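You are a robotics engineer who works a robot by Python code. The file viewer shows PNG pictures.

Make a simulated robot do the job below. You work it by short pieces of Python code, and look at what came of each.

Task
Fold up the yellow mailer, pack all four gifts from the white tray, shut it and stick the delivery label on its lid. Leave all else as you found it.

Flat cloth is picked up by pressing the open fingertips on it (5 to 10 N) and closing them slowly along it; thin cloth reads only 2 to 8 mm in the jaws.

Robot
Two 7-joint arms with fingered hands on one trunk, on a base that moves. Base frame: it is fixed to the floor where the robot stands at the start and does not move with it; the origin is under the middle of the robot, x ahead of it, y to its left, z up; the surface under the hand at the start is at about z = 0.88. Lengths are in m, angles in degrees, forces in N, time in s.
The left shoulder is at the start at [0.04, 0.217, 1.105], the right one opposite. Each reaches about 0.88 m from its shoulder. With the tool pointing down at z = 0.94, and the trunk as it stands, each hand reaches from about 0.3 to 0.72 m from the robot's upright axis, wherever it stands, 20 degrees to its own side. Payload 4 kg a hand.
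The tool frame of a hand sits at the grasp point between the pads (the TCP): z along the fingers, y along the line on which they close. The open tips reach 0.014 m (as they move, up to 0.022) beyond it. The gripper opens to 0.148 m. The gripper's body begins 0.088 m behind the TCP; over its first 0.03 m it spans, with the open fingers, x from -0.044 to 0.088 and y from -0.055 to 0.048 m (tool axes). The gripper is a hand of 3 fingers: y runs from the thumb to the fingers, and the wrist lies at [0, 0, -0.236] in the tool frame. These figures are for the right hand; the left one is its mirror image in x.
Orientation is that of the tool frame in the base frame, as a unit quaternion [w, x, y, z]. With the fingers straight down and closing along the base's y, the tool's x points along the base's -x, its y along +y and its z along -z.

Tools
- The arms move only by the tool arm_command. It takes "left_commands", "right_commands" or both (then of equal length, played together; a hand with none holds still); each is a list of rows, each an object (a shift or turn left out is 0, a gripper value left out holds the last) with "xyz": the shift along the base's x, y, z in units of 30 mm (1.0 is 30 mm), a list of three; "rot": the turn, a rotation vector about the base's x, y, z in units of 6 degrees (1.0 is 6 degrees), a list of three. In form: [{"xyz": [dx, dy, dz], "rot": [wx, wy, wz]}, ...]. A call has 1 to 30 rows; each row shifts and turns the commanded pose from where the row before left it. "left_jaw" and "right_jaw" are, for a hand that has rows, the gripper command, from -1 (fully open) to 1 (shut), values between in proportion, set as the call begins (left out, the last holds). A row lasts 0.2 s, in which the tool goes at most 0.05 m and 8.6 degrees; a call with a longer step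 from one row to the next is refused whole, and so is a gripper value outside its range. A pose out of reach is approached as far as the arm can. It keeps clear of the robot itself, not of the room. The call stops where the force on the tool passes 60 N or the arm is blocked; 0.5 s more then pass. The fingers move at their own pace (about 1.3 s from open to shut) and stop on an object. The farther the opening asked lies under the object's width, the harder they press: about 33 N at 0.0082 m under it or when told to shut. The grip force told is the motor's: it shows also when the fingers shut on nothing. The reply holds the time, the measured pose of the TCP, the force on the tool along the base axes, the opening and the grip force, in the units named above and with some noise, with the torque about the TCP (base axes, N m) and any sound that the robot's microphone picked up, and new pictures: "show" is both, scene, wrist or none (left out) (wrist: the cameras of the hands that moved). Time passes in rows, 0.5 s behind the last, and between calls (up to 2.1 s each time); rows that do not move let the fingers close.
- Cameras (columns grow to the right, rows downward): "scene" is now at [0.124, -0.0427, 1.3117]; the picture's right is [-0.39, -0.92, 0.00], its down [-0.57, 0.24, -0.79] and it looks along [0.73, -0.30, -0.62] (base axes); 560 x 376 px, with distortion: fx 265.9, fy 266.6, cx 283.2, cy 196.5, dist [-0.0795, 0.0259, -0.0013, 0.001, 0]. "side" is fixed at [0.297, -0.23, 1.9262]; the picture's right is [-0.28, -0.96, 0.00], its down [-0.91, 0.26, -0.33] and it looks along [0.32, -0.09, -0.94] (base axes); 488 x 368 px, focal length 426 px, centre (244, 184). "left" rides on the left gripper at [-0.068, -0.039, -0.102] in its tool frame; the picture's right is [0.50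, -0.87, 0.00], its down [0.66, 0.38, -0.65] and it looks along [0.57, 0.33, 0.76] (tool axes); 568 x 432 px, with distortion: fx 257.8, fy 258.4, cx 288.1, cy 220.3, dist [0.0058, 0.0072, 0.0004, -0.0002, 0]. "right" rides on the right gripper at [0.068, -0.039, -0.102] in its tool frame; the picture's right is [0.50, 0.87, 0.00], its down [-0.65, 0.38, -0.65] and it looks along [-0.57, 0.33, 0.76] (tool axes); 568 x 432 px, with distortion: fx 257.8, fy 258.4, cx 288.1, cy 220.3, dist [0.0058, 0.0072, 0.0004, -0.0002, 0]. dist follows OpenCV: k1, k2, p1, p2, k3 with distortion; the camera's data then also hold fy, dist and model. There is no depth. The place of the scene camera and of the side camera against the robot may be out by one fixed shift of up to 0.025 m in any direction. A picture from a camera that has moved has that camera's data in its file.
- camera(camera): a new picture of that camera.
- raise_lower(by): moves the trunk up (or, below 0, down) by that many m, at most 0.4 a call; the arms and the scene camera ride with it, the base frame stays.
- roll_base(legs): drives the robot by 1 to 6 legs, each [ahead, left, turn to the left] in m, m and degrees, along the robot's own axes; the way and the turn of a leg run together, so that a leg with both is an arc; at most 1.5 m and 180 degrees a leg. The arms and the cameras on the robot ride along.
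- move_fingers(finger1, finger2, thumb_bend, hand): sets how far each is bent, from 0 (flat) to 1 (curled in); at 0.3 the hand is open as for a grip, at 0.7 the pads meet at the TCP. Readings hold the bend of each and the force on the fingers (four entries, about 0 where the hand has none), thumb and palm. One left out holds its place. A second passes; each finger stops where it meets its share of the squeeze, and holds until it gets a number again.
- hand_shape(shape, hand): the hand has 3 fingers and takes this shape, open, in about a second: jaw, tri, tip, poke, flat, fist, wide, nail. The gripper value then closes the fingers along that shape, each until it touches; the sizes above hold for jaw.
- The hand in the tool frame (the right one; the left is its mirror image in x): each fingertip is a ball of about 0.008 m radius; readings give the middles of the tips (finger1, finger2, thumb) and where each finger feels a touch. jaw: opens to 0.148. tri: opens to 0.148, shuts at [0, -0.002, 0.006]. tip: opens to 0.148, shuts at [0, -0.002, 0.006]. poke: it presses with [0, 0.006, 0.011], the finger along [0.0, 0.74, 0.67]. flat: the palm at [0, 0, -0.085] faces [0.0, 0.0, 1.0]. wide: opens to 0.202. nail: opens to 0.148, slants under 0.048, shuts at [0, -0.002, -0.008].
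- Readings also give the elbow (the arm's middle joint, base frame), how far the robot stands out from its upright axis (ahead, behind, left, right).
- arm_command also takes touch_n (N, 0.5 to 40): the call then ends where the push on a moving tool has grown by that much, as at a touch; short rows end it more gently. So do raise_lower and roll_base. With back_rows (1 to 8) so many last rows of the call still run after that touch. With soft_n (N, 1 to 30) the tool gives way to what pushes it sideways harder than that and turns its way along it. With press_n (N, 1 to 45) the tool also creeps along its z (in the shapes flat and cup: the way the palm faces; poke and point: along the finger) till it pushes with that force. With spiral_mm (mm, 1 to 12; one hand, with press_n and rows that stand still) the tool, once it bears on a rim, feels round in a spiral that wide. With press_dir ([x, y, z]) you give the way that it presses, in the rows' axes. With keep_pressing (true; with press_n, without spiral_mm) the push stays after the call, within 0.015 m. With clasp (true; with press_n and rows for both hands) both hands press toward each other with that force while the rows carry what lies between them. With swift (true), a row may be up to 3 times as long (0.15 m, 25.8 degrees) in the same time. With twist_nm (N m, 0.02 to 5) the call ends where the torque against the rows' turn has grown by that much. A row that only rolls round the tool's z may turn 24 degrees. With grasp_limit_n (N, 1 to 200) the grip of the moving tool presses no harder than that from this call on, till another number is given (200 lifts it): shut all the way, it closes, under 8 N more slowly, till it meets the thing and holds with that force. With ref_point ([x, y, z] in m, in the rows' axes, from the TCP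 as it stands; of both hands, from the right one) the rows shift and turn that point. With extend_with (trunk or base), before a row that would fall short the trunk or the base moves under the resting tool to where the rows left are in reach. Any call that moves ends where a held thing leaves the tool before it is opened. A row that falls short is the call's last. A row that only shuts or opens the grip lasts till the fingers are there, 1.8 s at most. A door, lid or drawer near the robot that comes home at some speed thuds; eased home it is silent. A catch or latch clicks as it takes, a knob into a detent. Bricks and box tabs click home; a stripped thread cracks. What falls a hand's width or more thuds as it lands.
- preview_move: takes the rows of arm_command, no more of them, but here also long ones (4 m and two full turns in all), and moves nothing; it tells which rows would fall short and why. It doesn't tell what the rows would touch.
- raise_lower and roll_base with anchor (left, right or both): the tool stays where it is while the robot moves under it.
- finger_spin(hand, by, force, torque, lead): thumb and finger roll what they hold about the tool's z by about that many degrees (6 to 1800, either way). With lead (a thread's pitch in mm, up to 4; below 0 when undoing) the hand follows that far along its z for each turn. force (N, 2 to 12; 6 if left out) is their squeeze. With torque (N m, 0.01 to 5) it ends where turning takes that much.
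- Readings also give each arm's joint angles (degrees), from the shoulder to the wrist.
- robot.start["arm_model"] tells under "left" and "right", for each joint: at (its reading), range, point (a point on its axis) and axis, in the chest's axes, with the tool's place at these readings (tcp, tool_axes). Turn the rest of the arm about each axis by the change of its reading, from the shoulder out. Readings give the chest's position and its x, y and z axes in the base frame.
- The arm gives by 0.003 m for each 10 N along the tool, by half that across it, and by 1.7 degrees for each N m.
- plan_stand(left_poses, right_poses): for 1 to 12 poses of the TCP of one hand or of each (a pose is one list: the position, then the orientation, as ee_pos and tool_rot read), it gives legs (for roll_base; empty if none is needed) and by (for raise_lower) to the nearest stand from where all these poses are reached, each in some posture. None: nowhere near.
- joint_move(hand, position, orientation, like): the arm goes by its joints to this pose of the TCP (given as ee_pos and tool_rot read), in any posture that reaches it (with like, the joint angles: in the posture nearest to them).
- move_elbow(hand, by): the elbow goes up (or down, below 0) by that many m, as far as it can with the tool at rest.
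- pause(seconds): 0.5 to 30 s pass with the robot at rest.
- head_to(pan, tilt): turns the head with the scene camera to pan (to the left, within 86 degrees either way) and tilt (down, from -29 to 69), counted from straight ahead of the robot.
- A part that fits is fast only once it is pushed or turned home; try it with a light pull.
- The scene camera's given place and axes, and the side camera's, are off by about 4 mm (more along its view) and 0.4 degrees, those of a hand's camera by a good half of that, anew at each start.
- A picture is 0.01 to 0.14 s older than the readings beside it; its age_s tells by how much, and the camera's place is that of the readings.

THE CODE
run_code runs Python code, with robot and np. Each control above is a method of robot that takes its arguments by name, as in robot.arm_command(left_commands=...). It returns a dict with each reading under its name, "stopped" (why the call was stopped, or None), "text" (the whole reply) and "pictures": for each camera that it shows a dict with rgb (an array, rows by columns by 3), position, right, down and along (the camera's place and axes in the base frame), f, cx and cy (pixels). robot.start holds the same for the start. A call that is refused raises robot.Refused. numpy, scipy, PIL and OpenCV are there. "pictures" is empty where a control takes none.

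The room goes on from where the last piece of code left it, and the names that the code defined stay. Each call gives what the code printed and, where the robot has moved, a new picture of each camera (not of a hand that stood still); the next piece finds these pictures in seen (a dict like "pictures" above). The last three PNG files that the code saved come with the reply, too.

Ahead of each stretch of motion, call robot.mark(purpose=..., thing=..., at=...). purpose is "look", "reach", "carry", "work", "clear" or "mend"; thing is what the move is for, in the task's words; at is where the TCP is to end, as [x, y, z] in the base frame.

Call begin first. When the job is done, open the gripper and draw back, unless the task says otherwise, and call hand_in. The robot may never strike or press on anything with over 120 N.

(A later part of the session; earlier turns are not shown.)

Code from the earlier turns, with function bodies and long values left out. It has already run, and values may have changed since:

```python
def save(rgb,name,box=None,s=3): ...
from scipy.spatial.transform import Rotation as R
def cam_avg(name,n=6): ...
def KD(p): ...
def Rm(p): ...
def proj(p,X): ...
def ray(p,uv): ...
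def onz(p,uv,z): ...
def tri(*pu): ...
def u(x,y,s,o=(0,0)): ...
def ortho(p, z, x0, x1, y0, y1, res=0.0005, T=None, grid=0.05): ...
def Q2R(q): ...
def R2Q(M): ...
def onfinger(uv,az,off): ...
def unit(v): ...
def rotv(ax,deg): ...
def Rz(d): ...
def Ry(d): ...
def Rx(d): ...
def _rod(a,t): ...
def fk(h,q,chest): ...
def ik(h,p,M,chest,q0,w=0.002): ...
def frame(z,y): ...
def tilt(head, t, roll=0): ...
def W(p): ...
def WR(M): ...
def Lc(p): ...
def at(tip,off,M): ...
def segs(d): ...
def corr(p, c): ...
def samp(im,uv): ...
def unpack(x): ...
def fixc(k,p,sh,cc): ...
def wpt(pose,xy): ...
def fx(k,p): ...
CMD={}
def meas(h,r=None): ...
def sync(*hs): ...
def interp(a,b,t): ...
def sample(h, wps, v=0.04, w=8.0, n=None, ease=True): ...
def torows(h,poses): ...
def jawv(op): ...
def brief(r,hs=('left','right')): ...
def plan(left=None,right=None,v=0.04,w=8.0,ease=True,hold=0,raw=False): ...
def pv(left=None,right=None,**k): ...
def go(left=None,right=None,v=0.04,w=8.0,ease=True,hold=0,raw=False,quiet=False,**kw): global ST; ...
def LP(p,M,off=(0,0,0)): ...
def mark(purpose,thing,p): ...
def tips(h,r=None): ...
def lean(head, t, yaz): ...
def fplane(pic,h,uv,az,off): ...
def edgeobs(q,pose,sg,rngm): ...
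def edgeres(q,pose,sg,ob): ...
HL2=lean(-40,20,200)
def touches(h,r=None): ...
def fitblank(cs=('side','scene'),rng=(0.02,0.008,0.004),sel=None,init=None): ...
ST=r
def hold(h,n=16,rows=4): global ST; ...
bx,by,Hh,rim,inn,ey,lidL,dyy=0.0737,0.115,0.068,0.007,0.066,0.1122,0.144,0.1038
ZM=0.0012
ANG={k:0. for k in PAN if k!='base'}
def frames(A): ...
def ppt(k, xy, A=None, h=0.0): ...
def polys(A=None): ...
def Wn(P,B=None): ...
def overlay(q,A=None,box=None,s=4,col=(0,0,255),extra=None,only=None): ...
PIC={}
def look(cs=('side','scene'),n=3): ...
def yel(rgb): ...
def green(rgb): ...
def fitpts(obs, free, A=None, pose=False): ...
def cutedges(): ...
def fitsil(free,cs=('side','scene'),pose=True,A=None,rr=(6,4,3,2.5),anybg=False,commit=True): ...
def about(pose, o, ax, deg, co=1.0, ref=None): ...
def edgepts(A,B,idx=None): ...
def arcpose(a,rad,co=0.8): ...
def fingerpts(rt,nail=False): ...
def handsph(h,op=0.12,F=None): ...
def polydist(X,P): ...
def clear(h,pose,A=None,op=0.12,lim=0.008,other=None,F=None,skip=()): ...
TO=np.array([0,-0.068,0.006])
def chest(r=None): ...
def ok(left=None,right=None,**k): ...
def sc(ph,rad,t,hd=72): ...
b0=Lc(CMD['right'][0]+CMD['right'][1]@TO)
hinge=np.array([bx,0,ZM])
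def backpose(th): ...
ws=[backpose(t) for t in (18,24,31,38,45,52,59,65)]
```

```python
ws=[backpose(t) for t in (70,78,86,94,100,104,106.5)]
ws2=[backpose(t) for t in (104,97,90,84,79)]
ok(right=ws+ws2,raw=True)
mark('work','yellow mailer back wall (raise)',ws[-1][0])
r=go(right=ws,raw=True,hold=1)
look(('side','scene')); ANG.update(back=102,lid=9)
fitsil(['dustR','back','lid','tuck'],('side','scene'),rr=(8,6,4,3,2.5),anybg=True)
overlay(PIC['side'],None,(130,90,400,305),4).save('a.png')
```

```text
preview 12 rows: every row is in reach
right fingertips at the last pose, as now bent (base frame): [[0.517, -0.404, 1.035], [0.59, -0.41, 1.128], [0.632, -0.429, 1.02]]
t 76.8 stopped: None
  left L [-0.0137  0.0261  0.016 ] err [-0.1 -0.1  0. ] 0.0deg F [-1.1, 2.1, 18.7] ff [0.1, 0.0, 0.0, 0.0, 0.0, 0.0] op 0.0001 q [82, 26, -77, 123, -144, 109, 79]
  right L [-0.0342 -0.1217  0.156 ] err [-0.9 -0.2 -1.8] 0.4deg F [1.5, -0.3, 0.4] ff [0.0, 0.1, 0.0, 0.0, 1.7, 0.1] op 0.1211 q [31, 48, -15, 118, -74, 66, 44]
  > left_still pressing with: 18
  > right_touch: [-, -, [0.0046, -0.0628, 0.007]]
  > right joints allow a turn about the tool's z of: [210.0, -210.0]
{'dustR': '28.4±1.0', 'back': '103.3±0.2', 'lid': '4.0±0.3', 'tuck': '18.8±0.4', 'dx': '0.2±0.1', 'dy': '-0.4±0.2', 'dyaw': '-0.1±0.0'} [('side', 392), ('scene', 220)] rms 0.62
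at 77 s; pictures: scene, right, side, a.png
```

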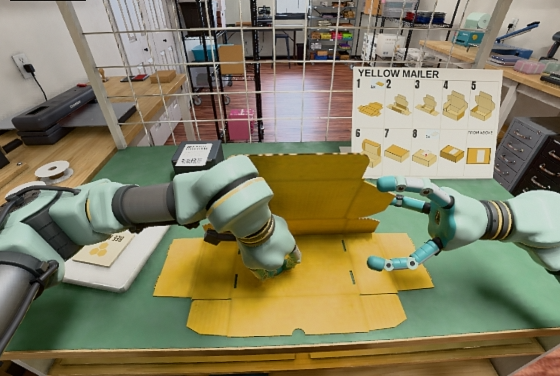

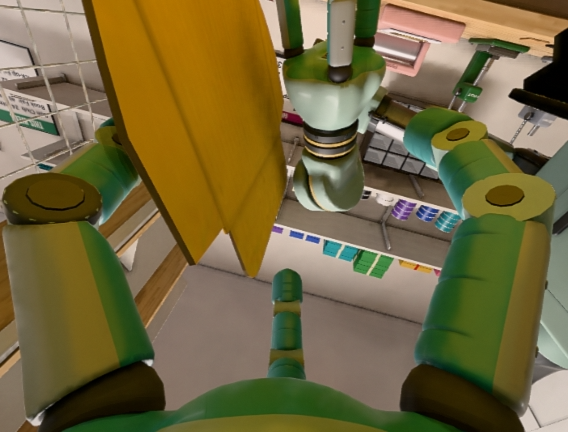

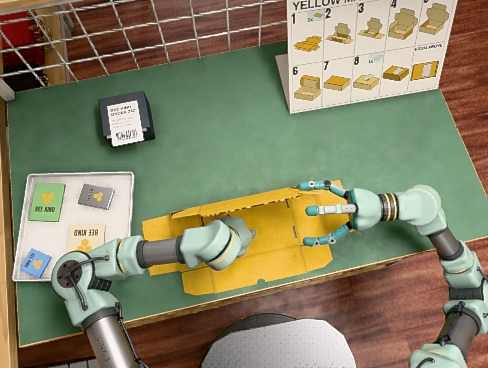

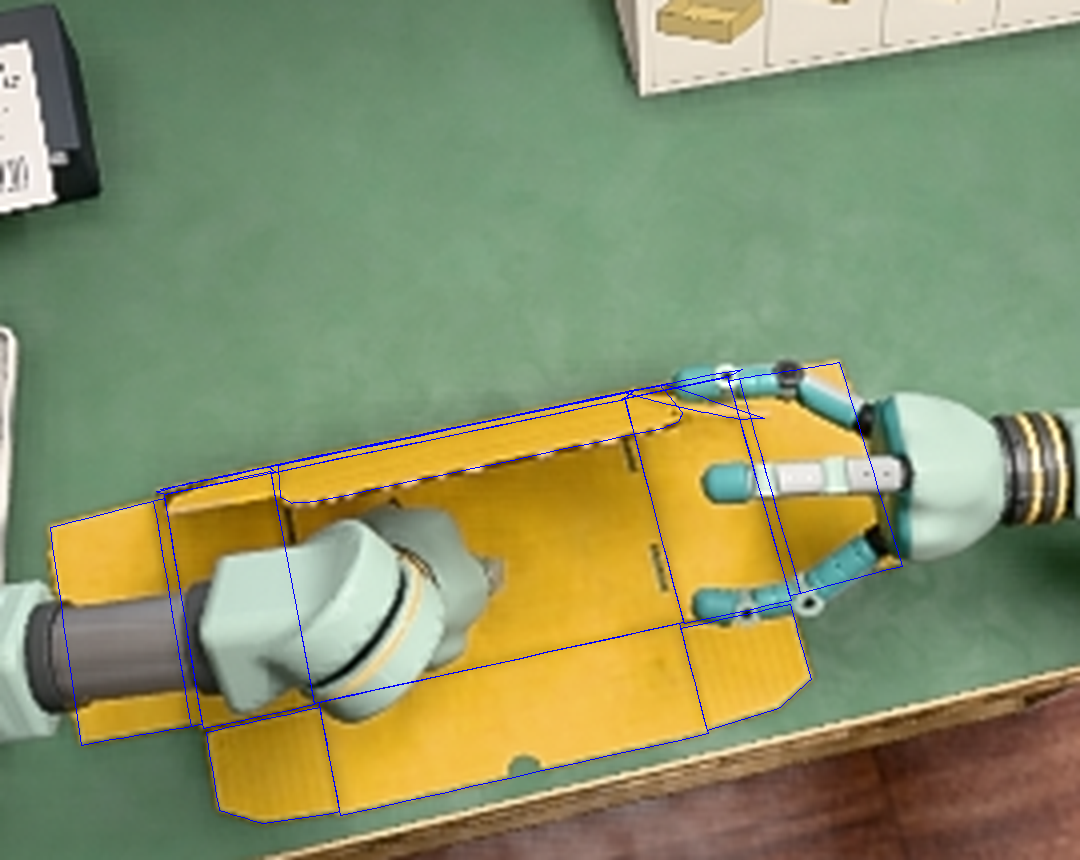

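```python
mark('clear','yellow mailer back wall',backpose(76)[0])
r=go(right=[backpose(t) for t in (104,97,89,81,76)],raw=True,hold=1)
print(touches('right'),ST['right_elbow'])
look(('side','scene','right')); ANG.update(back=86,lid=0,tuck=0,dustR=8)
fitsil(['dustR','back','lid'],('side','scene','right'),rr=(10,8,6,4,3,2.5),anybg=True)
overlay(PIC['side'],None,(130,120,400,305),5).save('a.png');overlay(PIC['scene'],None,(140,70,450,350),4).save('b.png');overlay(PIC['right'],None,(0,0,520,330),3).save('c.png')
```

```text
t 79.1 stopped: None
  left L [-0.0139  0.0265  0.016 ] err [ 0.  -0.1  0. ] 0.0deg F [-1.0, 0.3, 18.6] ff [0.1, 0.0, 0.1, 0.1, 0.0, 0.0] op 0.0001 q [82, 26, -77, 123, -144, 109, 79]
  right L [ 0.053  -0.1225  0.1816] err [-0.9 -1.  -1.6] 0.5deg F [0.3, -0.4, -0.9] ff [0.0, 0.2, 0.1, 0.1, 0.9, 0.0] op 0.1206 q [51, 43, -28, 97, -76, 76, 59]
  > left_still pressing with: 18
  > right_touch: [-, -, [0.0035, -0.0617, 0.0062]]
  > right joints allow a turn about the tool's z of: [180.0, -230.0]
[(2, [0.0979, -0.1264, 0.1389], [0.003, 0.0058, 0.0002])] [0.307, -0.7265, 0.9508]
{'dustR': '11.1±0.8', 'back': '76.8±0.6', 'lid': '3.2±0.8', 'dx': '-0.2±0.1', 'dy': '0.2±0.2', 'dyaw': '0.0±0.0'} [('side', 261), ('scene', 239), ('right', 6)] rms 0.53
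at 79 s; pictures: scene, right, side, a.png, b.png, c.png
```

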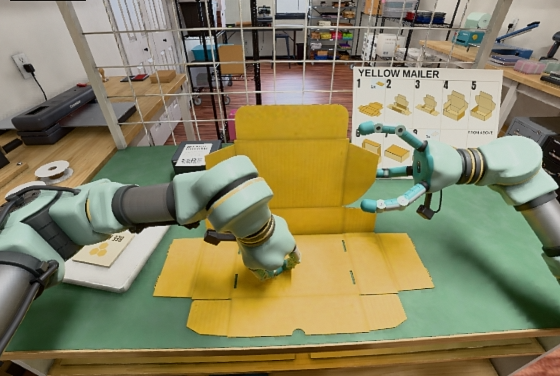

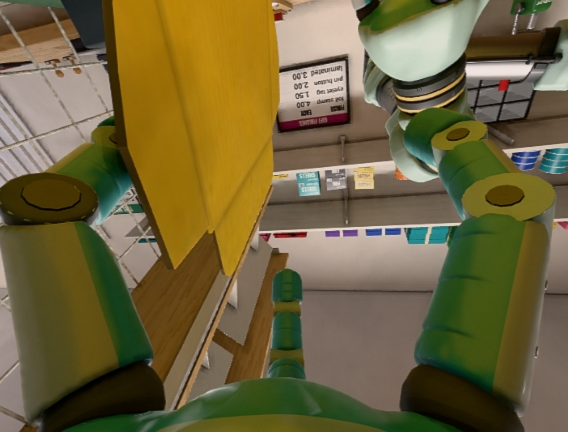

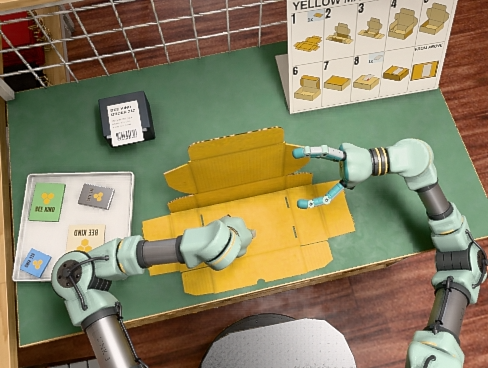

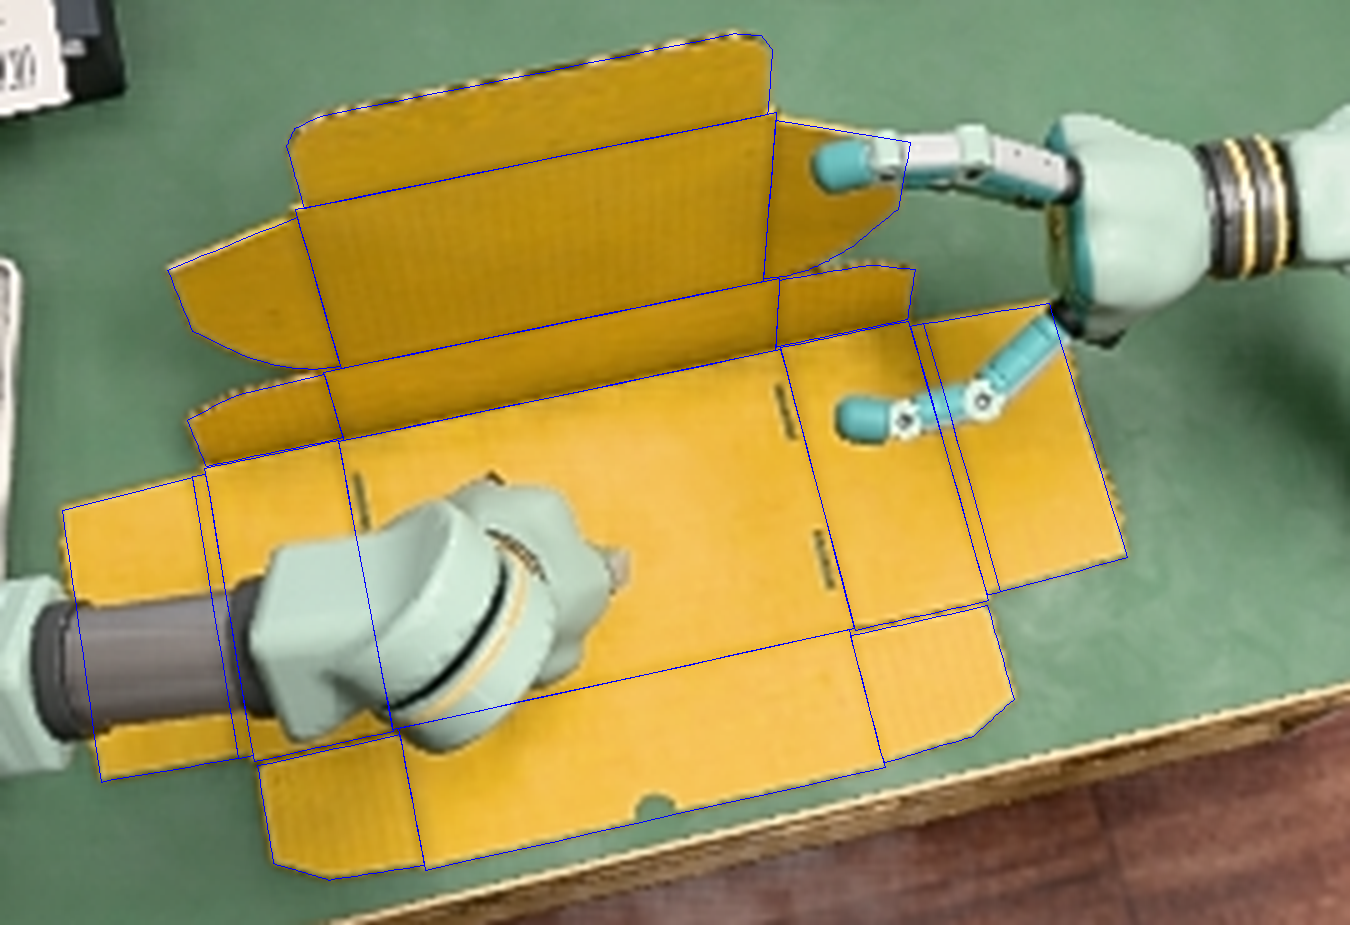

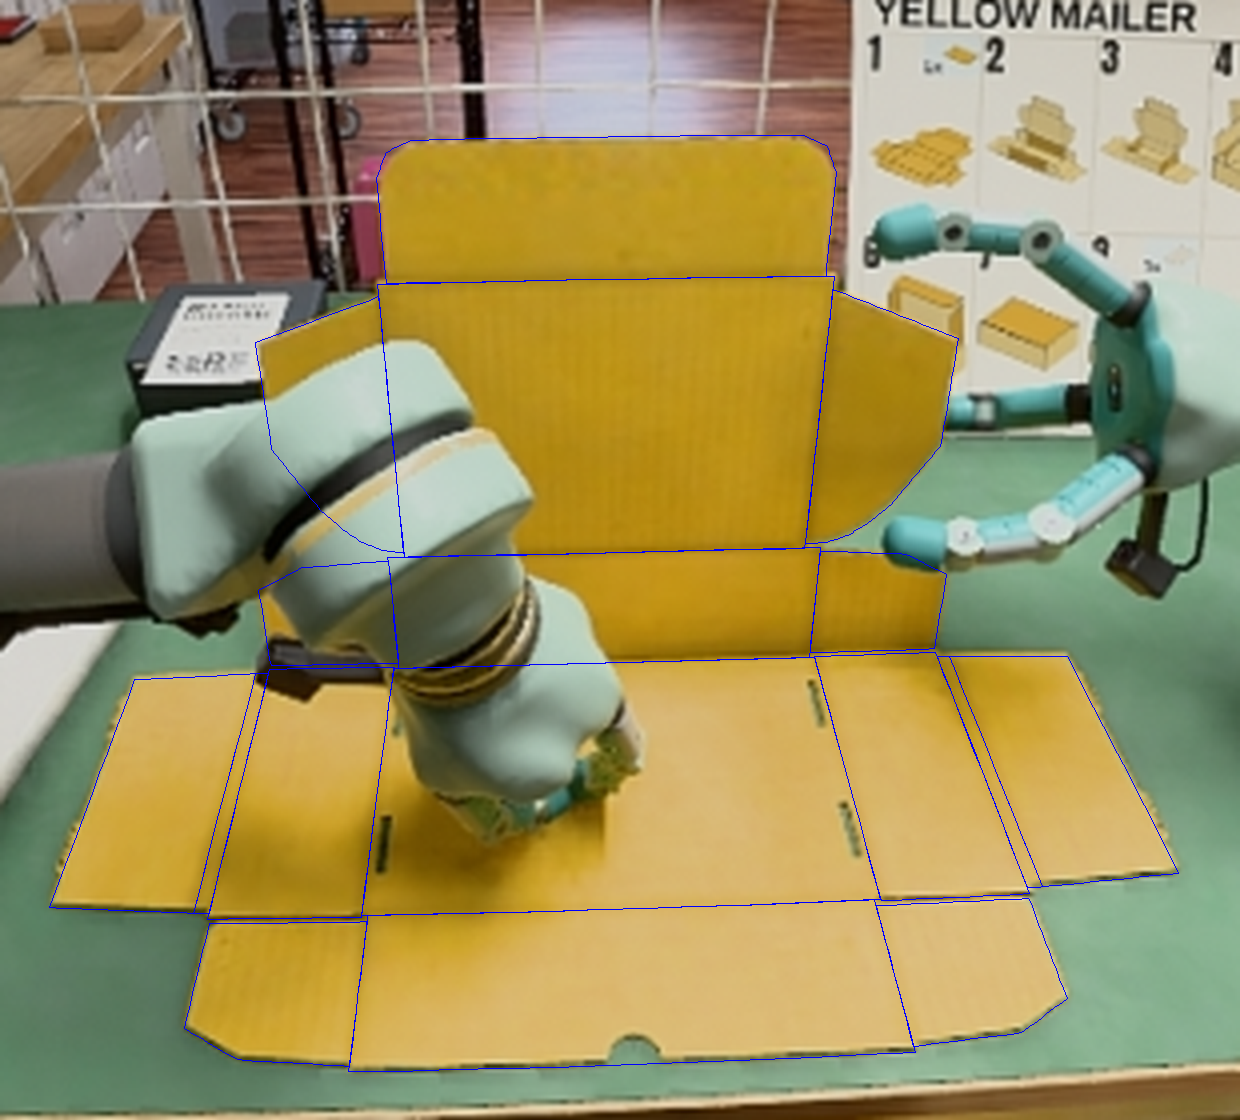

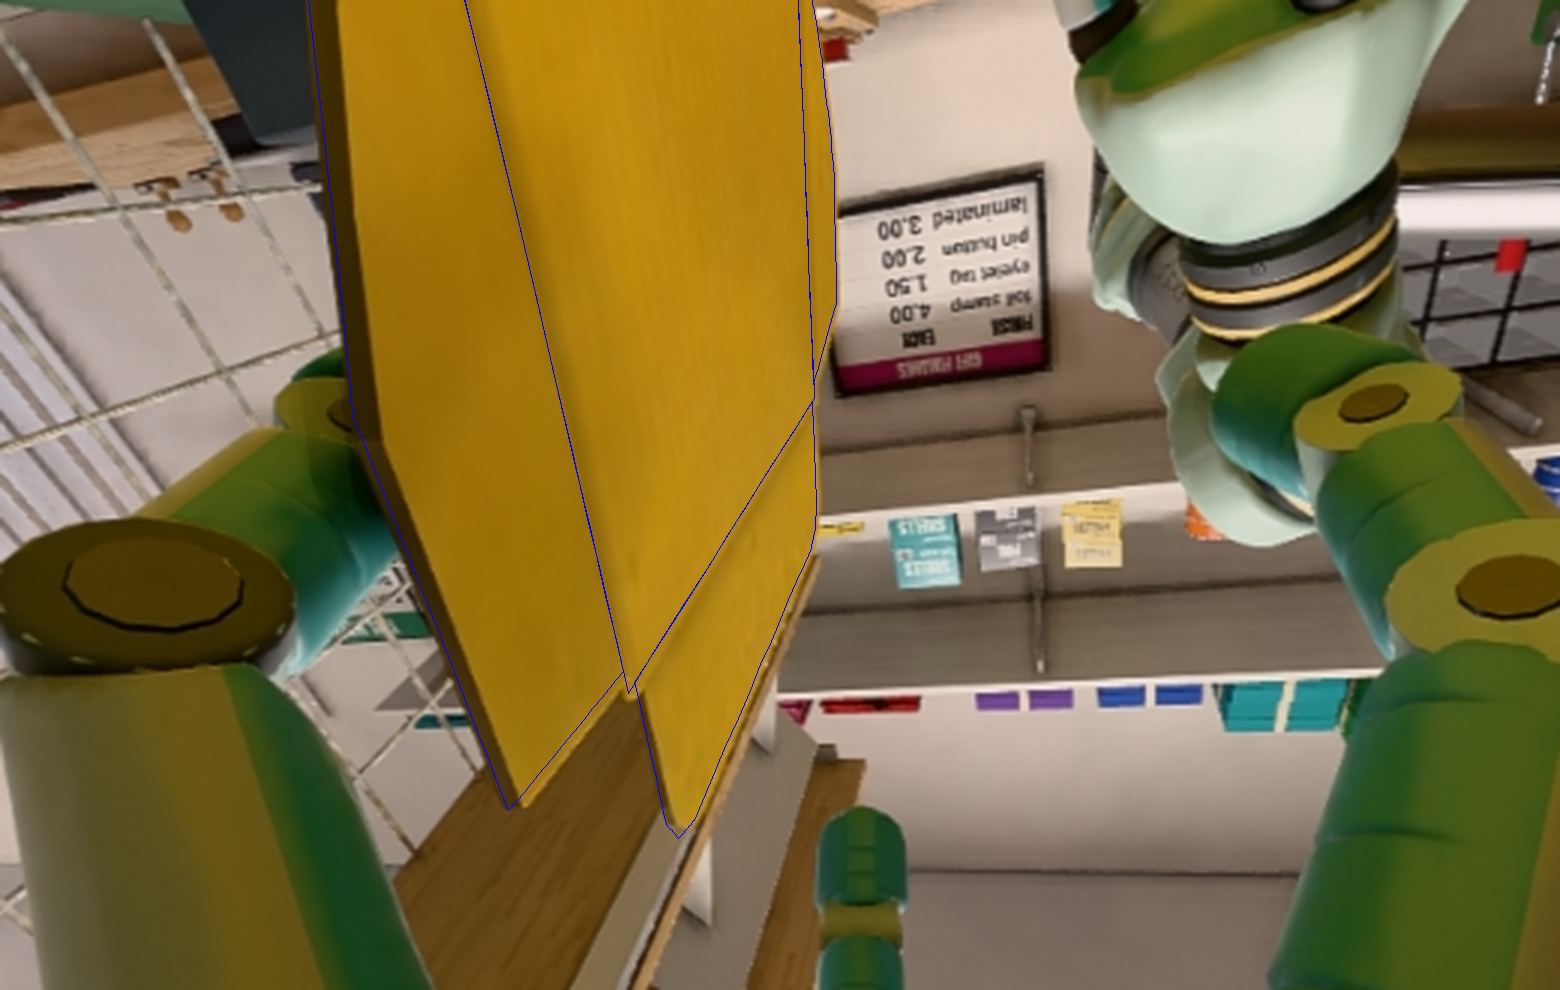

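```python
mark('clear','yellow mailer back wall',backpose(50)[0])
for ths in ((70,64),(58,52)):
    r=go(right=[backpose(t) for t in ths],raw=True,quiet=True)
    look(('side','scene'),2); ANG.update(back=max(ths[-1],ANG['back']-10),lid=1)
    fitsil(['dustR','back','lid'],('side','scene'),rr=(10,8,6,4,3,2.5),anybg=True); print(ths,r['clock'],r['right_finger forces'],touches('right'))
    if r['right_finger forces'][4]<0.2: break
overlay(PIC['side'],None,(130,90,400,305),4).save('a.png')
```

```text
{'dustR': '14.3±1.7', 'back': '65.2±0.6', 'lid': '3.8±0.8', 'dx': '-0.1±0.1', 'dy': '0.2±0.2', 'dyaw': '0.0±0.0'} [('side', 281), ('scene', 240)] rms 0.52
(70, 64) 80.2 [0.0, 0.0, 0.0, 0.0, 0.3, 0.0] [(2, [0.1233, -0.1243, 0.1321], [0.0045, 0.0072, 0.0005])]
{'dustR': '10.7±2.0', 'back': '53.8±0.9', 'lid': '1.3±1.3', 'dx': '0.0±0.1', 'dy': '-0.1±0.2', 'dyaw': '0.0±0.0'} [('side', 282), ('scene', 235)] rms 0.47
(58, 52) 81.4 [0.1, 0.1, 0.0, 0.0, 0.2, 0.0] []
at 81 s; pictures: scene, right, side, a.png
```

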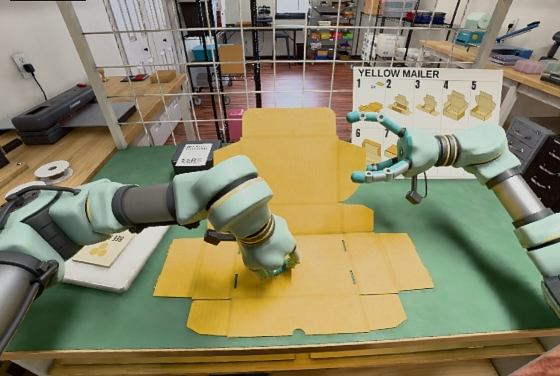

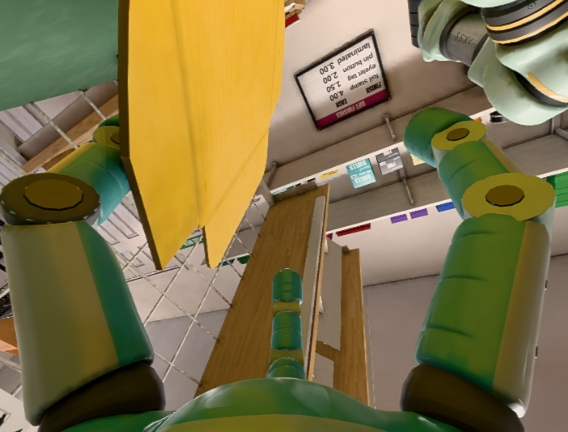

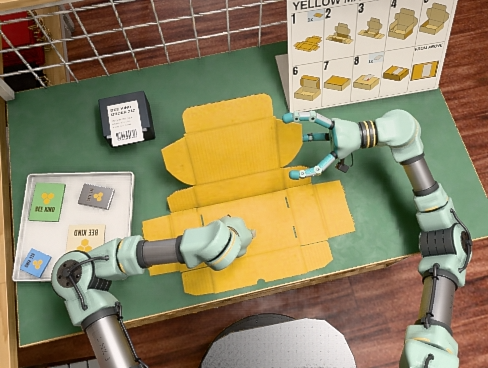

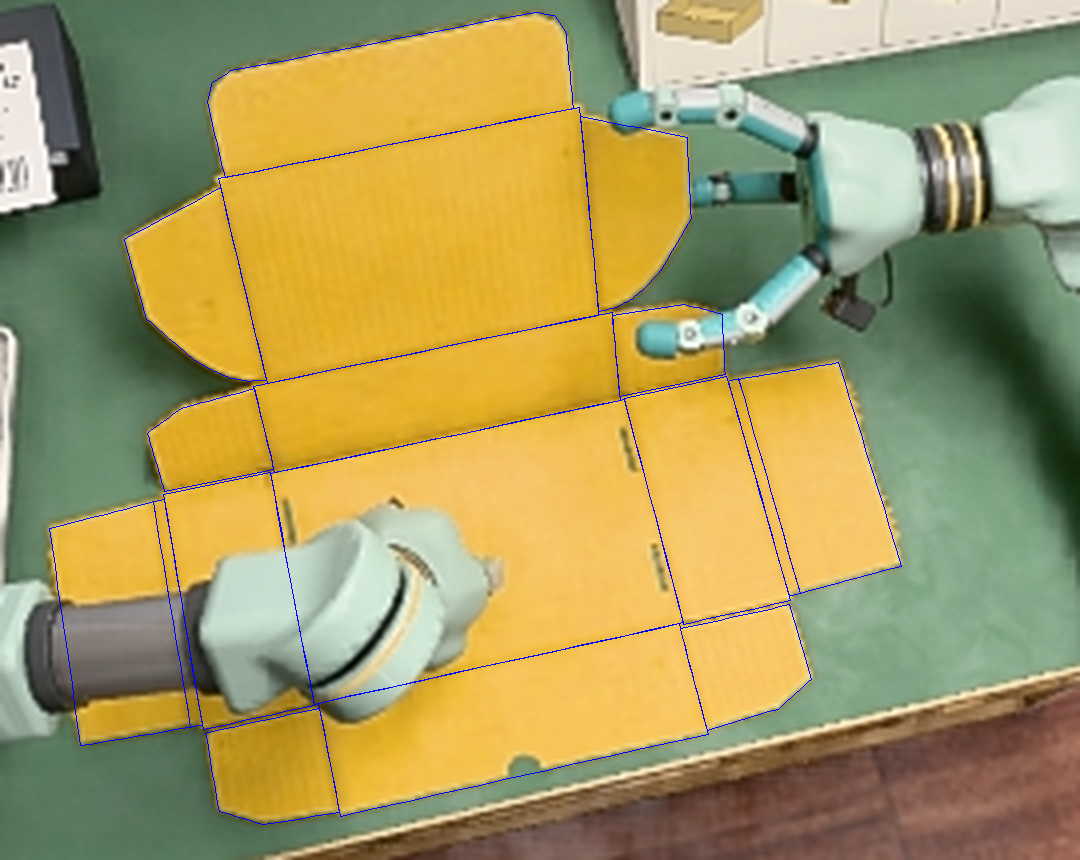

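```python
sync('left','right')
HL3=lean(-80,20,200)
lw=[LP([-0.014,0.035,0.04],HL2),LP([-0.005,0.13,0.05],lean(-60,20,200)),LP([0.0,0.222,0.036],HL3),LP([0.0,0.226,0.022],HL3)]
for th in (60,90,120,150,165): print(th,clear('left',lw[-1],dict(ANG,back=th,lid=9),0,0.02,skip=('innL','rimL','outL')))
ok(left=lw,v=0.03)
mark('reach','yellow mailer (hold its left panel down)',lw[-1][0]-[0,0,0.006])
r=go(left=lw,v=0.03)
hold('left',30,6)
```

```text
60 {'f1d-table': 9, 'f1T-table': 7, 'f2d-table': 15, 'f2T-table': 11, 'thd-table': 11, 'thT-table': 8}
90 {'f1d-table': 9, 'f1T-table': 7, 'f2d-table': 15, 'f2T-table': 11, 'thd-table': 11, 'thT-table': 8}
120 {'f1d-table': 9, 'f1T-table': 7, 'f2d-table': 15, 'f2T-table': 11, 'thd-table': 11, 'thT-table': 8}
150 {'f1d-table': 9, 'f1T-table': 7, 'f2d-table': 15, 'f2T-table': 11, 'thd-table': 11, 'thT-table': 8}
165 {'f1d-table': 9, 'f1T-table': 7, 'f2d-table': 15, 'f2T-table': 11, 'thd-table': 11, 'thT-table': 8}
preview 9 rows: every row is in reach
left fingertips at the last pose, as now bent (base frame): [[0.555, -0.066, 0.888], [0.558, -0.074, 0.891], [0.564, -0.069, 0.889]]
t 83.7 stopped: None
  left L [-0.0007  0.2265  0.0167] err [-0.7  0.5 -5.3] 0.5deg F [0.5, -0.7, 7.6] ff [0.1, 0.0, 0.1, 0.0, 0.0, 0.1] op 0.0001 q [75, 57, -66, 114, -117, 102, 46]
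  right L [ 0.1223 -0.1224  0.1712] err [-0.2 -0.4  0. ] 0.1deg F [0.1, 0.5, -0.1] ff [0.0, 0.0, 0.1, 0.0, 0.2, 0.1] op 0.1206 q [60, 37, -35, 77, -76, 83, 64]
  > left joints allow a turn about the tool's z of: [220.0, -160.0]
t 85.3 stopped: None
  left L [-0.0004  0.227   0.0166] err [0. 0. 0.] 0.0deg F [-0.4, -0.3, 31.5] ff [0.0, 0.0, 0.1, 0.1, 0.0, 0.1] op 0.0001 q [75, 57, -66, 114, -117, 102, 46]
  right L [ 0.1219 -0.1228  0.1727] err [-0.6 -0.8  1.5] 0.1deg F [-0.3, 0.0, 0.0] ff [0.0, 0.0, 0.0, 0.0, 0.4, 0.0] op 0.1212 q [60, 37, -35, 77, -76, 83, 63]
  > left_mean force: [-0.19, -0.04, 24.96]
  > left_still pressing with: 30
  > right_mean force: [0.57, 0.27, 0.01]
  > right_touch: [-, -, [0.0026, -0.0609, 0.0054]]
  > left joints allow a turn about the tool's z of: [220.0, -160.0]
at 85 s; pictures: scene, left, side
```

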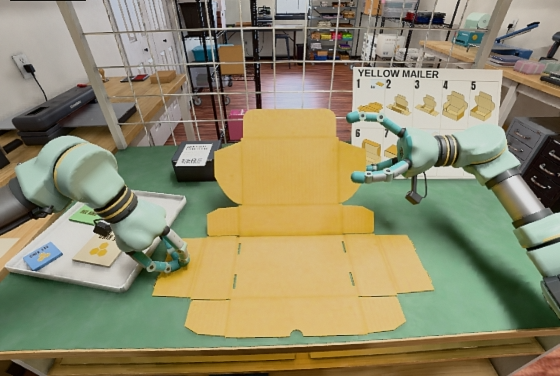

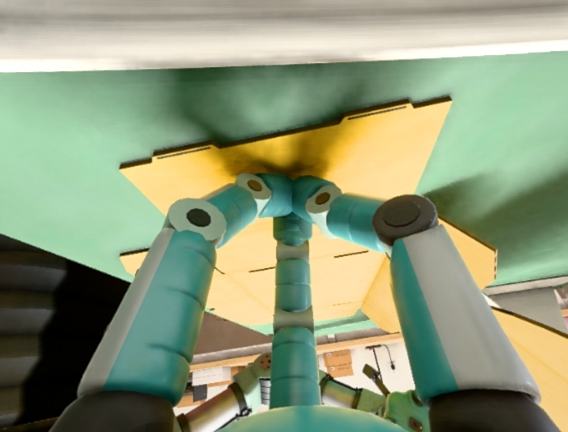

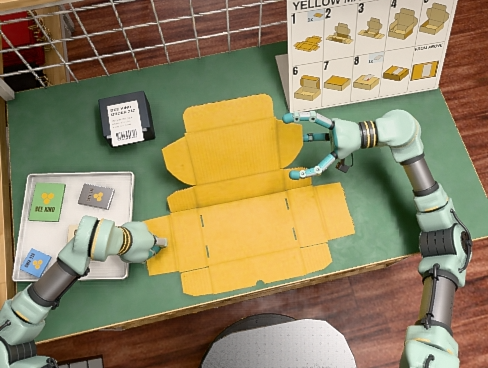

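```python
def hold(h,n=16,rows=4):
    global ST
    r=robot.arm_command(**{h+'_commands':[{}]*rows},press_n=n,press_dir=[0,0,-1],keep_pressing=True); ST=r; sync(h); brief(r,(h,))
    CMD[h]=(CMD[h][0]-[0,0,0.00038*n],CMD[h][1]); return r
CMD['left']=(CMD['left'][0]-[0,0,0.0114],CMD['left'][1]); sync('right')
look(('side','scene')); fitsil(['dustR','back','lid'],('side','scene'),rr=(4,3,2.5),anybg=True)
# the hand is in the nail shape: keep the opening above 0.048, where it closes like the jaw
OP=0.056; TF=np.array([0,-0.036,0.006])
def fork(th,off=TF,Y=-0.098,lag=0):
    b=ppt('lid',(0.205,Y),dict(ANG,back=th,lid=6),-0.0085); g=np.radians(th+6-lag)
    return LP(b,frame([0,np.cos(0.25),-np.sin(0.25)],[-np.sin(g),0,np.cos(g)]),off)
ws=[]
for th,f,Y,lag in [(54,0.2,-0.122,22),(59,0.45,-0.115,20),(65,0.7,-0.108,19),(71,0.9,-0.102,18),(78,1,-0.098,17)]: ws.append(fork(th,TO+f*(TF-TO),Y,lag))
ws+=[fork(th,lag=16) for th in (86,94,102,110,118,125,131,135,138)]
for th in (78,110,138,155): print(th,clear('right',fork(th,lag=16),dict(ANG,back=th,lid=6),OP,0.02))
ok(right=ws,raw=True)
mark('work','yellow mailer back wall (fold it over)',ws[-1][0])
r=go(right=ws,raw=True,right_jaw=jawv(OP)); print(touches('right'),ST['right_fingertips'],ST['right_elbow'])
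look(('side','scene')); ANG.update(back=136,lid=8,dustR=8)
fitsil(['back','lid'],('side','scene'),rr=(10,8,6,4,3,2.5),anybg=True)
overlay(PIC['side'],None,(130,150,400,365),4).save('a.png');overlay(PIC['scene'],None,(140,130,450,376),4).save('b.png')
```

```text
{'dustR': '9.4±1.9', 'back': '53.7±1.0', 'lid': '-0.3±1.3', 'dx': '-2.6±0.1', 'dy': '1.3±0.2', 'dyaw': '-0.7±0.0'} [('side', 258), ('scene', 237)] rms 0.43
78 {'thm-lid': 15, 'thd-lid': 1, 'thT-lid': 0, 'thp-dustR': 13, 'thm-dustR': 8, 'thd-dustR': 1, 'thT-dustR': 2, 'palm-dustR': 20}
110 {'thm-lid': 16, 'thd-lid': 1, 'thT-lid': 0, 'f2p-dustR': 12, 'f2m-dustR': 18, 'palm-dustR': 19, 'thm-dustR': 12, 'thd-dustR': 1, 'thT-dustR': 2}
138 {'thm-lid': 17, 'thd-lid': 1, 'thT-lid': 0, 'f2p-dustR': 6, 'f2m-dustR': 12, 'f2d-dustR': 20, 'thm-dustR': 14, 'thd-dustR': 2, 'thT-dustR': 2}
155 {'f1m-base': 15, 'f1d-base': -5, 'f1T-base': -6, 'f1d-front': 15, 'f1T-front': 14, 'thm-lid': 18, 'thd-lid': 2, 'thT-lid': 0, 'f1p-eFR': 19, 'f1m-eFR': 19, 'f1d-eFR': 17, 'f1T-eFR': 17, 'f1p-outR': -9, 'f1m-outR': -7, 'f1d-outR': -6, 'f1T-outR': -5, 'f1p-rimR': -2, 'f1m-rimR': 10, 'palm-rimR': 20, 'f1p-innR': 2, 'f1m-innR': 17, 'palm-innR': 9, 'f2p-dustR': 2, 'f2m-dustR': 8, 'f2d-dustR': 18, 'thm-dustR': 14, 'thd-dustR': 2, 'thT-dustR': 2, 'f1p-table': -6, 'f1m-table': -11, 'f1d-table': -10, 'f1T-table': -9, 'palm-table': 11}
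preview 14 rows: every row is in reach
right fingertips at the last pose, as now bent (base frame): [[0.488, -0.41, 0.883], [0.419, -0.381, 0.974], [0.536, -0.387, 0.988]]
Traceback (most recent call last):
  File "code45", line 19, in <module>
    r=go(right=ws,raw=True,right_jaw=jawv(OP)); print(touches('right'),ST['right_fingertips'],ST['right_elbow'])
  File "code10", line 53, in go
    r=robot.arm_command(**{h+'_commands':torows(h,x) for h,x in part.items()},**kw); ST=r
Refused: row 1 steps farther than a row can; nothing moved
at 85 s; pictures: scene, side
```

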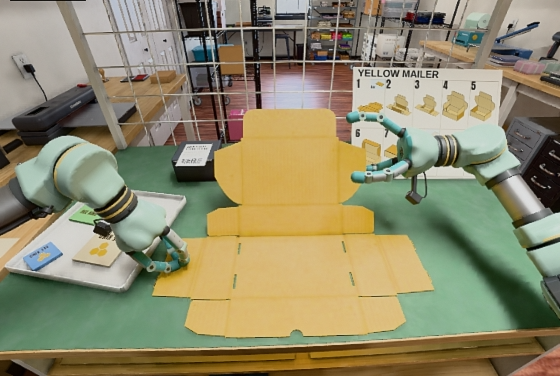

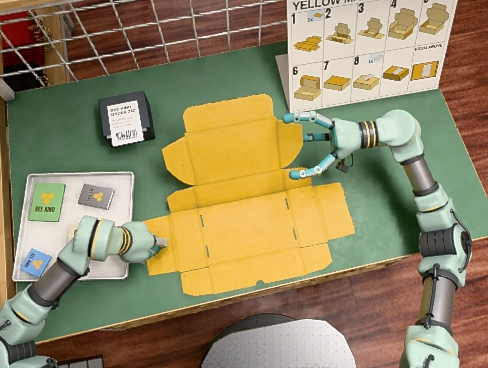

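```python
_plan=plan
def plan(left=None,right=None,v=0.04,w=8.0,ease=True,hold=0,raw=False):
    ps=_plan(left,right,v,w,ease,hold,raw); n=len(next(iter(ps.values()))); prev={h:CMD[h] for h in ps}; out={h:[] for h in ps}
    for i in range(n):
        m=max(int(np.ceil(max(np.linalg.norm(ps[h][i][0]-prev[h][0])/0.049,np.degrees(R.from_matrix(ps[h][i][1]@prev[h][1].T).magnitude())/8.5,1e-6))) for h in ps)
        for h in ps:
            out[h]+=[interp(prev[h],ps[h][i],(j+1)/m) for j in range(m)]; prev[h]=ps[h][i]
    return out
ok(right=ws,raw=True)
r=go(right=ws,raw=True,right_jaw=jawv(OP)); print(touches('right'),ST['right_fingertips'],ST['right_elbow'])
look(('side','scene')); ANG.update(back=136,lid=8,dustR=8)
fitsil(['back','lid'],('side','scene'),rr=(10,8,6,4,3,2.5),anybg=True)
overlay(PIC['side'],None,(130,150,400,365),4).save('a.png');overlay(PIC['scene'],None,(140,130,450,376),4).save('b.png')
```

```text
preview 16 rows: every row is in reach
right fingertips at the last pose, as now bent (base frame): [[0.488, -0.41, 0.883], [0.419, -0.381, 0.975], [0.536, -0.387, 0.988]]
t 89.1 stopped: None
  left L [-0.0003  0.2259  0.0165] err [ 0.2  0.  11.3] 0.0deg F [-0.1, 1.2, 30.9] ff [0.0, 0.0, 0.0, 0.0, 0.0, 0.0] op 0.0001 q [75, 57, -66, 114, -117, 102, 46]
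  right L [-0.0529 -0.1099  0.0698] err [-1.2 -0.6 -1.4] 0.3deg F [1.1, -1.2, 2.1] ff [0.1, 0.0, 0.0, 0.0, 2.2, 0.0] op 0.0557 q [32, 49, -26, 114, -80, 75, -22]
  > left_still pressing with: 30
  > right_touch: [-, -, [0.0017, -0.0306, -0.001]]
  > right joints allow a turn about the tool's z of: [200.0, -150.0]
[(2, [-0.0274, -0.1066, 0.0865], [0.0022, 0.0053, 0.0014])] [[0.0318, 0.0177, -0.0021], [-0.0312, 0.0183, -0.0038], [-0.0005, -0.0359, -0.0024]] [0.2297, -0.7474, 0.9109]
{'back': '131.8±0.2', 'lid': '24.7±0.4', 'dx': '0.4±0.1', 'dy': '0.2±0.3', 'dyaw': '-0.2±0.1'} [('side', 203), ('scene', 271)] rms 0.64
at 89 s; pictures: scene, right, side, a.png, b.png
```

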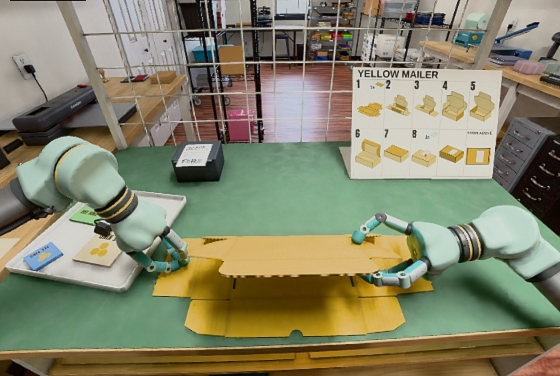

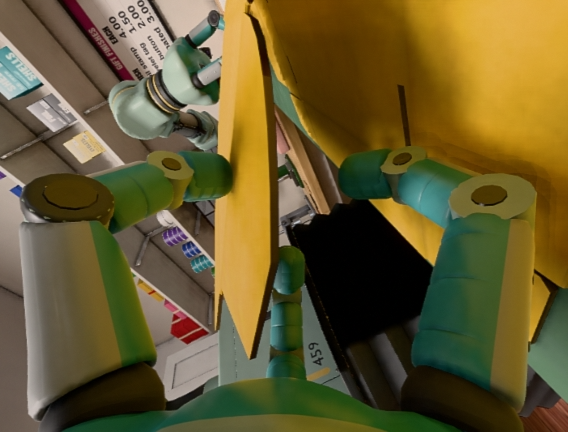

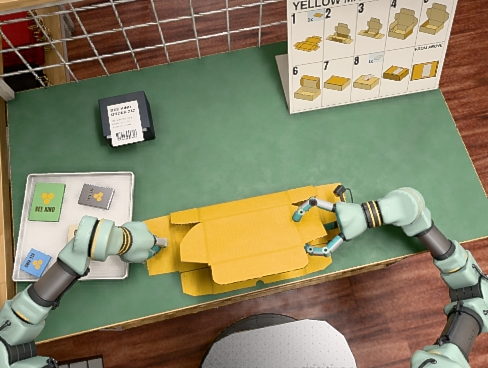

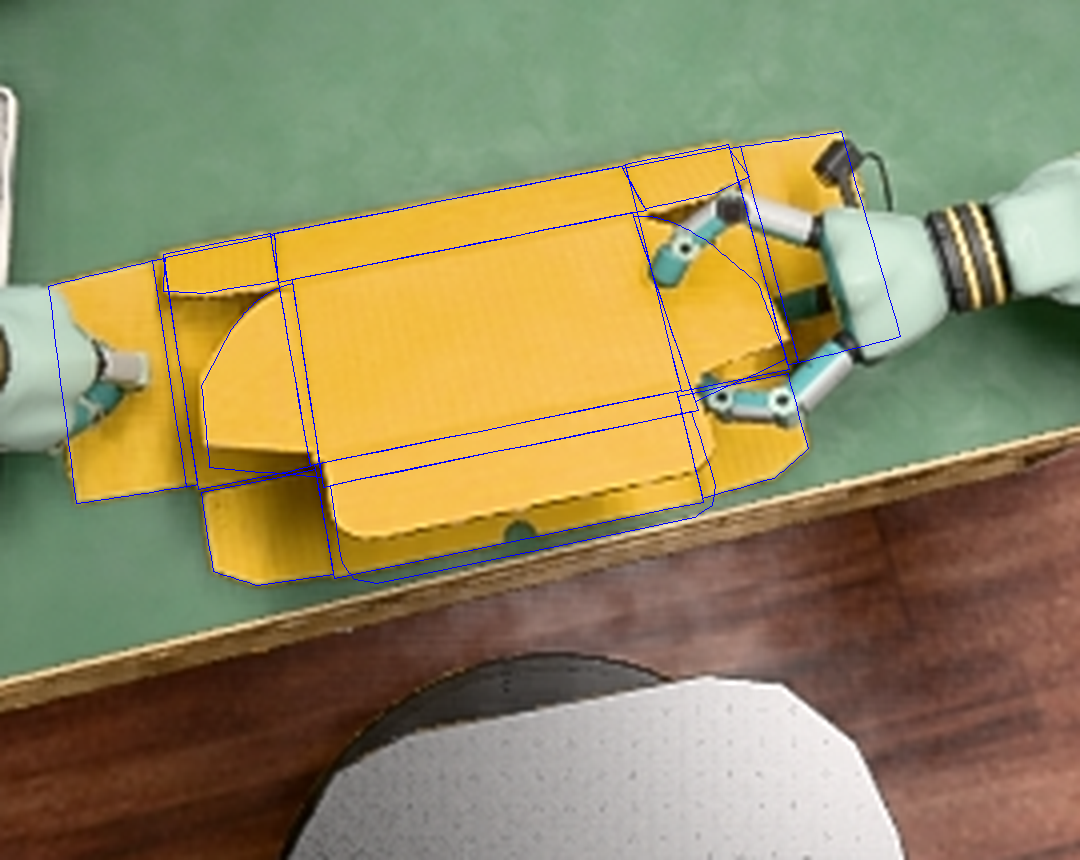

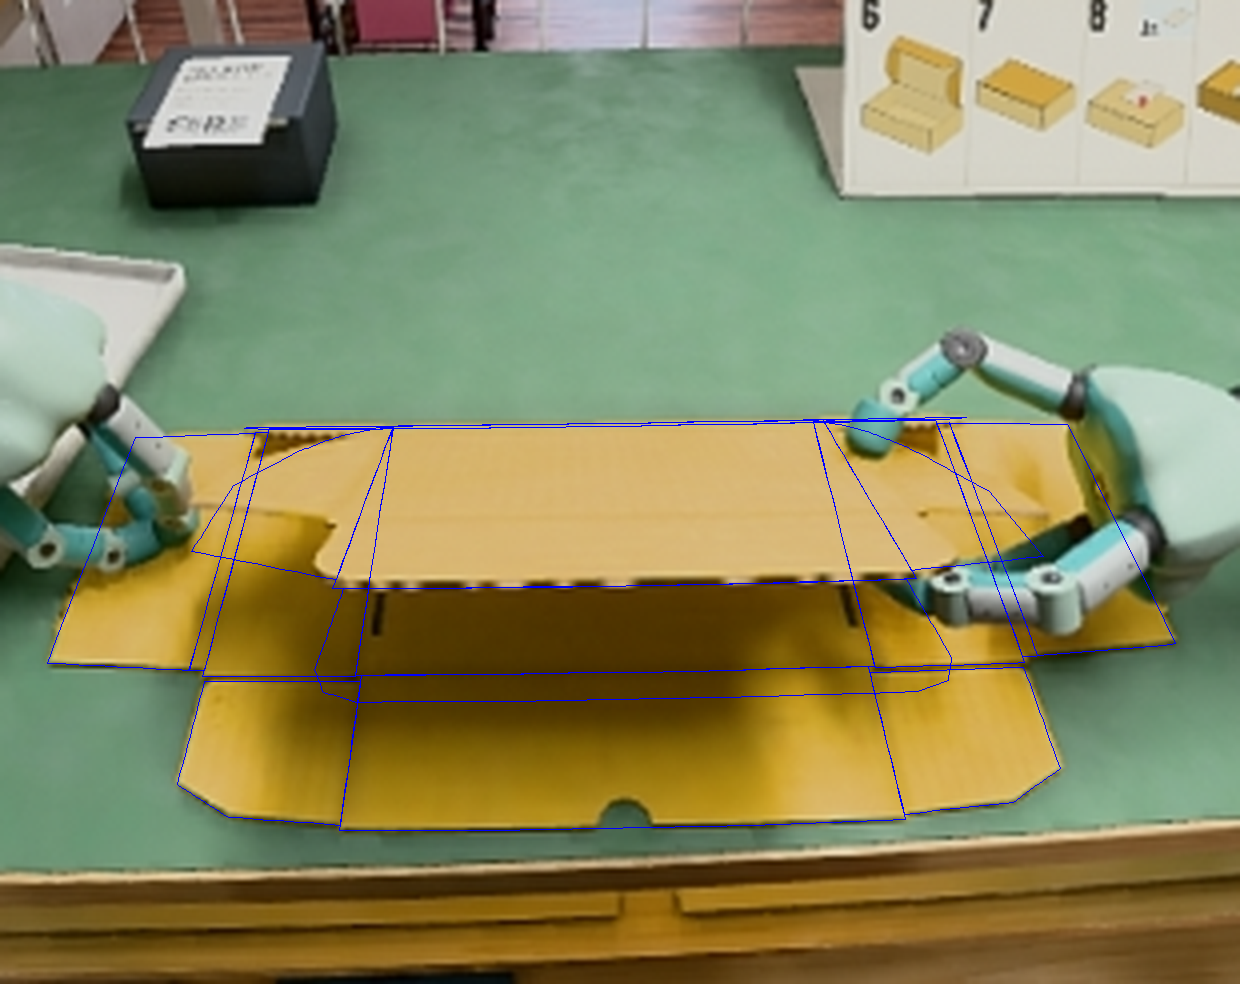

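```python
r=robot.pause(seconds=2); ST=r; print(r['clock'],r['right_finger forces'],r.get('right_mean force'))
TF=np.array([0,-0.036,-0.002])
def thumbang():
    b=Lc(tips('right'))[2]-hinge; return np.degrees(np.arctan2(b[2],b[0])+np.arcsin(0.0085/np.hypot(b[0],b[2])))
print('thumb angle',thumbang())
mark('clear','yellow mailer back wall',fork(84,TF,-0.105,16)[0])
for ths in ((134,127,119,111),(103,96),(89,84)):
    r=go(right=[fork(t,TF,-0.105,16) for t in ths],raw=True,quiet=True); print(ths[-1],r['clock'],round(thumbang(),1),r['right_finger forces'],r['right_elbow'])
    if r['right_finger forces'][4]<0.15: break
look(('side','scene','right')); ANG.update(back=ths[-1]+4,lid=1)
fitsil(['back','lid','dustR'],('side','scene'),rr=(10,8,6,4,3,2.5),anybg=True)
overlay(PIC['side'],None,(130,120,400,335),4).save('a.png');overlay(PIC['scene'],None,(140,70,450,350),4).save('b.png')
```

```text
91.1 [0.1, 0.0, 0.1, 0.0, 1.7, 0.0] [1.25, 0.13, 1.22]
thumb angle 140.961080388399
111 92.4 114.4 [0.0, 0.0, 0.0, 0.0, 0.5, 0.0] [0.2777, -0.7369, 0.9316]
96 93.9 99.1 [0.0, 0.0, 0.0, 0.1, 0.3, 0.0] [0.3093, -0.7261, 0.952]
84 94.8 86.7 [0.0, 0.1, 0.1, 0.1, 0.2, 0.1] [0.3313, -0.7146, 0.964]
{'back': '85.5±0.5', 'lid': '1.6±0.6', 'dustR': '6.6±1.2', 'dx': '-0.9±0.1', 'dy': '-0.2±0.2', 'dyaw': '0.0±0.0'} [('side', 251), ('scene', 249)] rms 0.60
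at 95 s; pictures: scene, right, side, a.png, b.png
```

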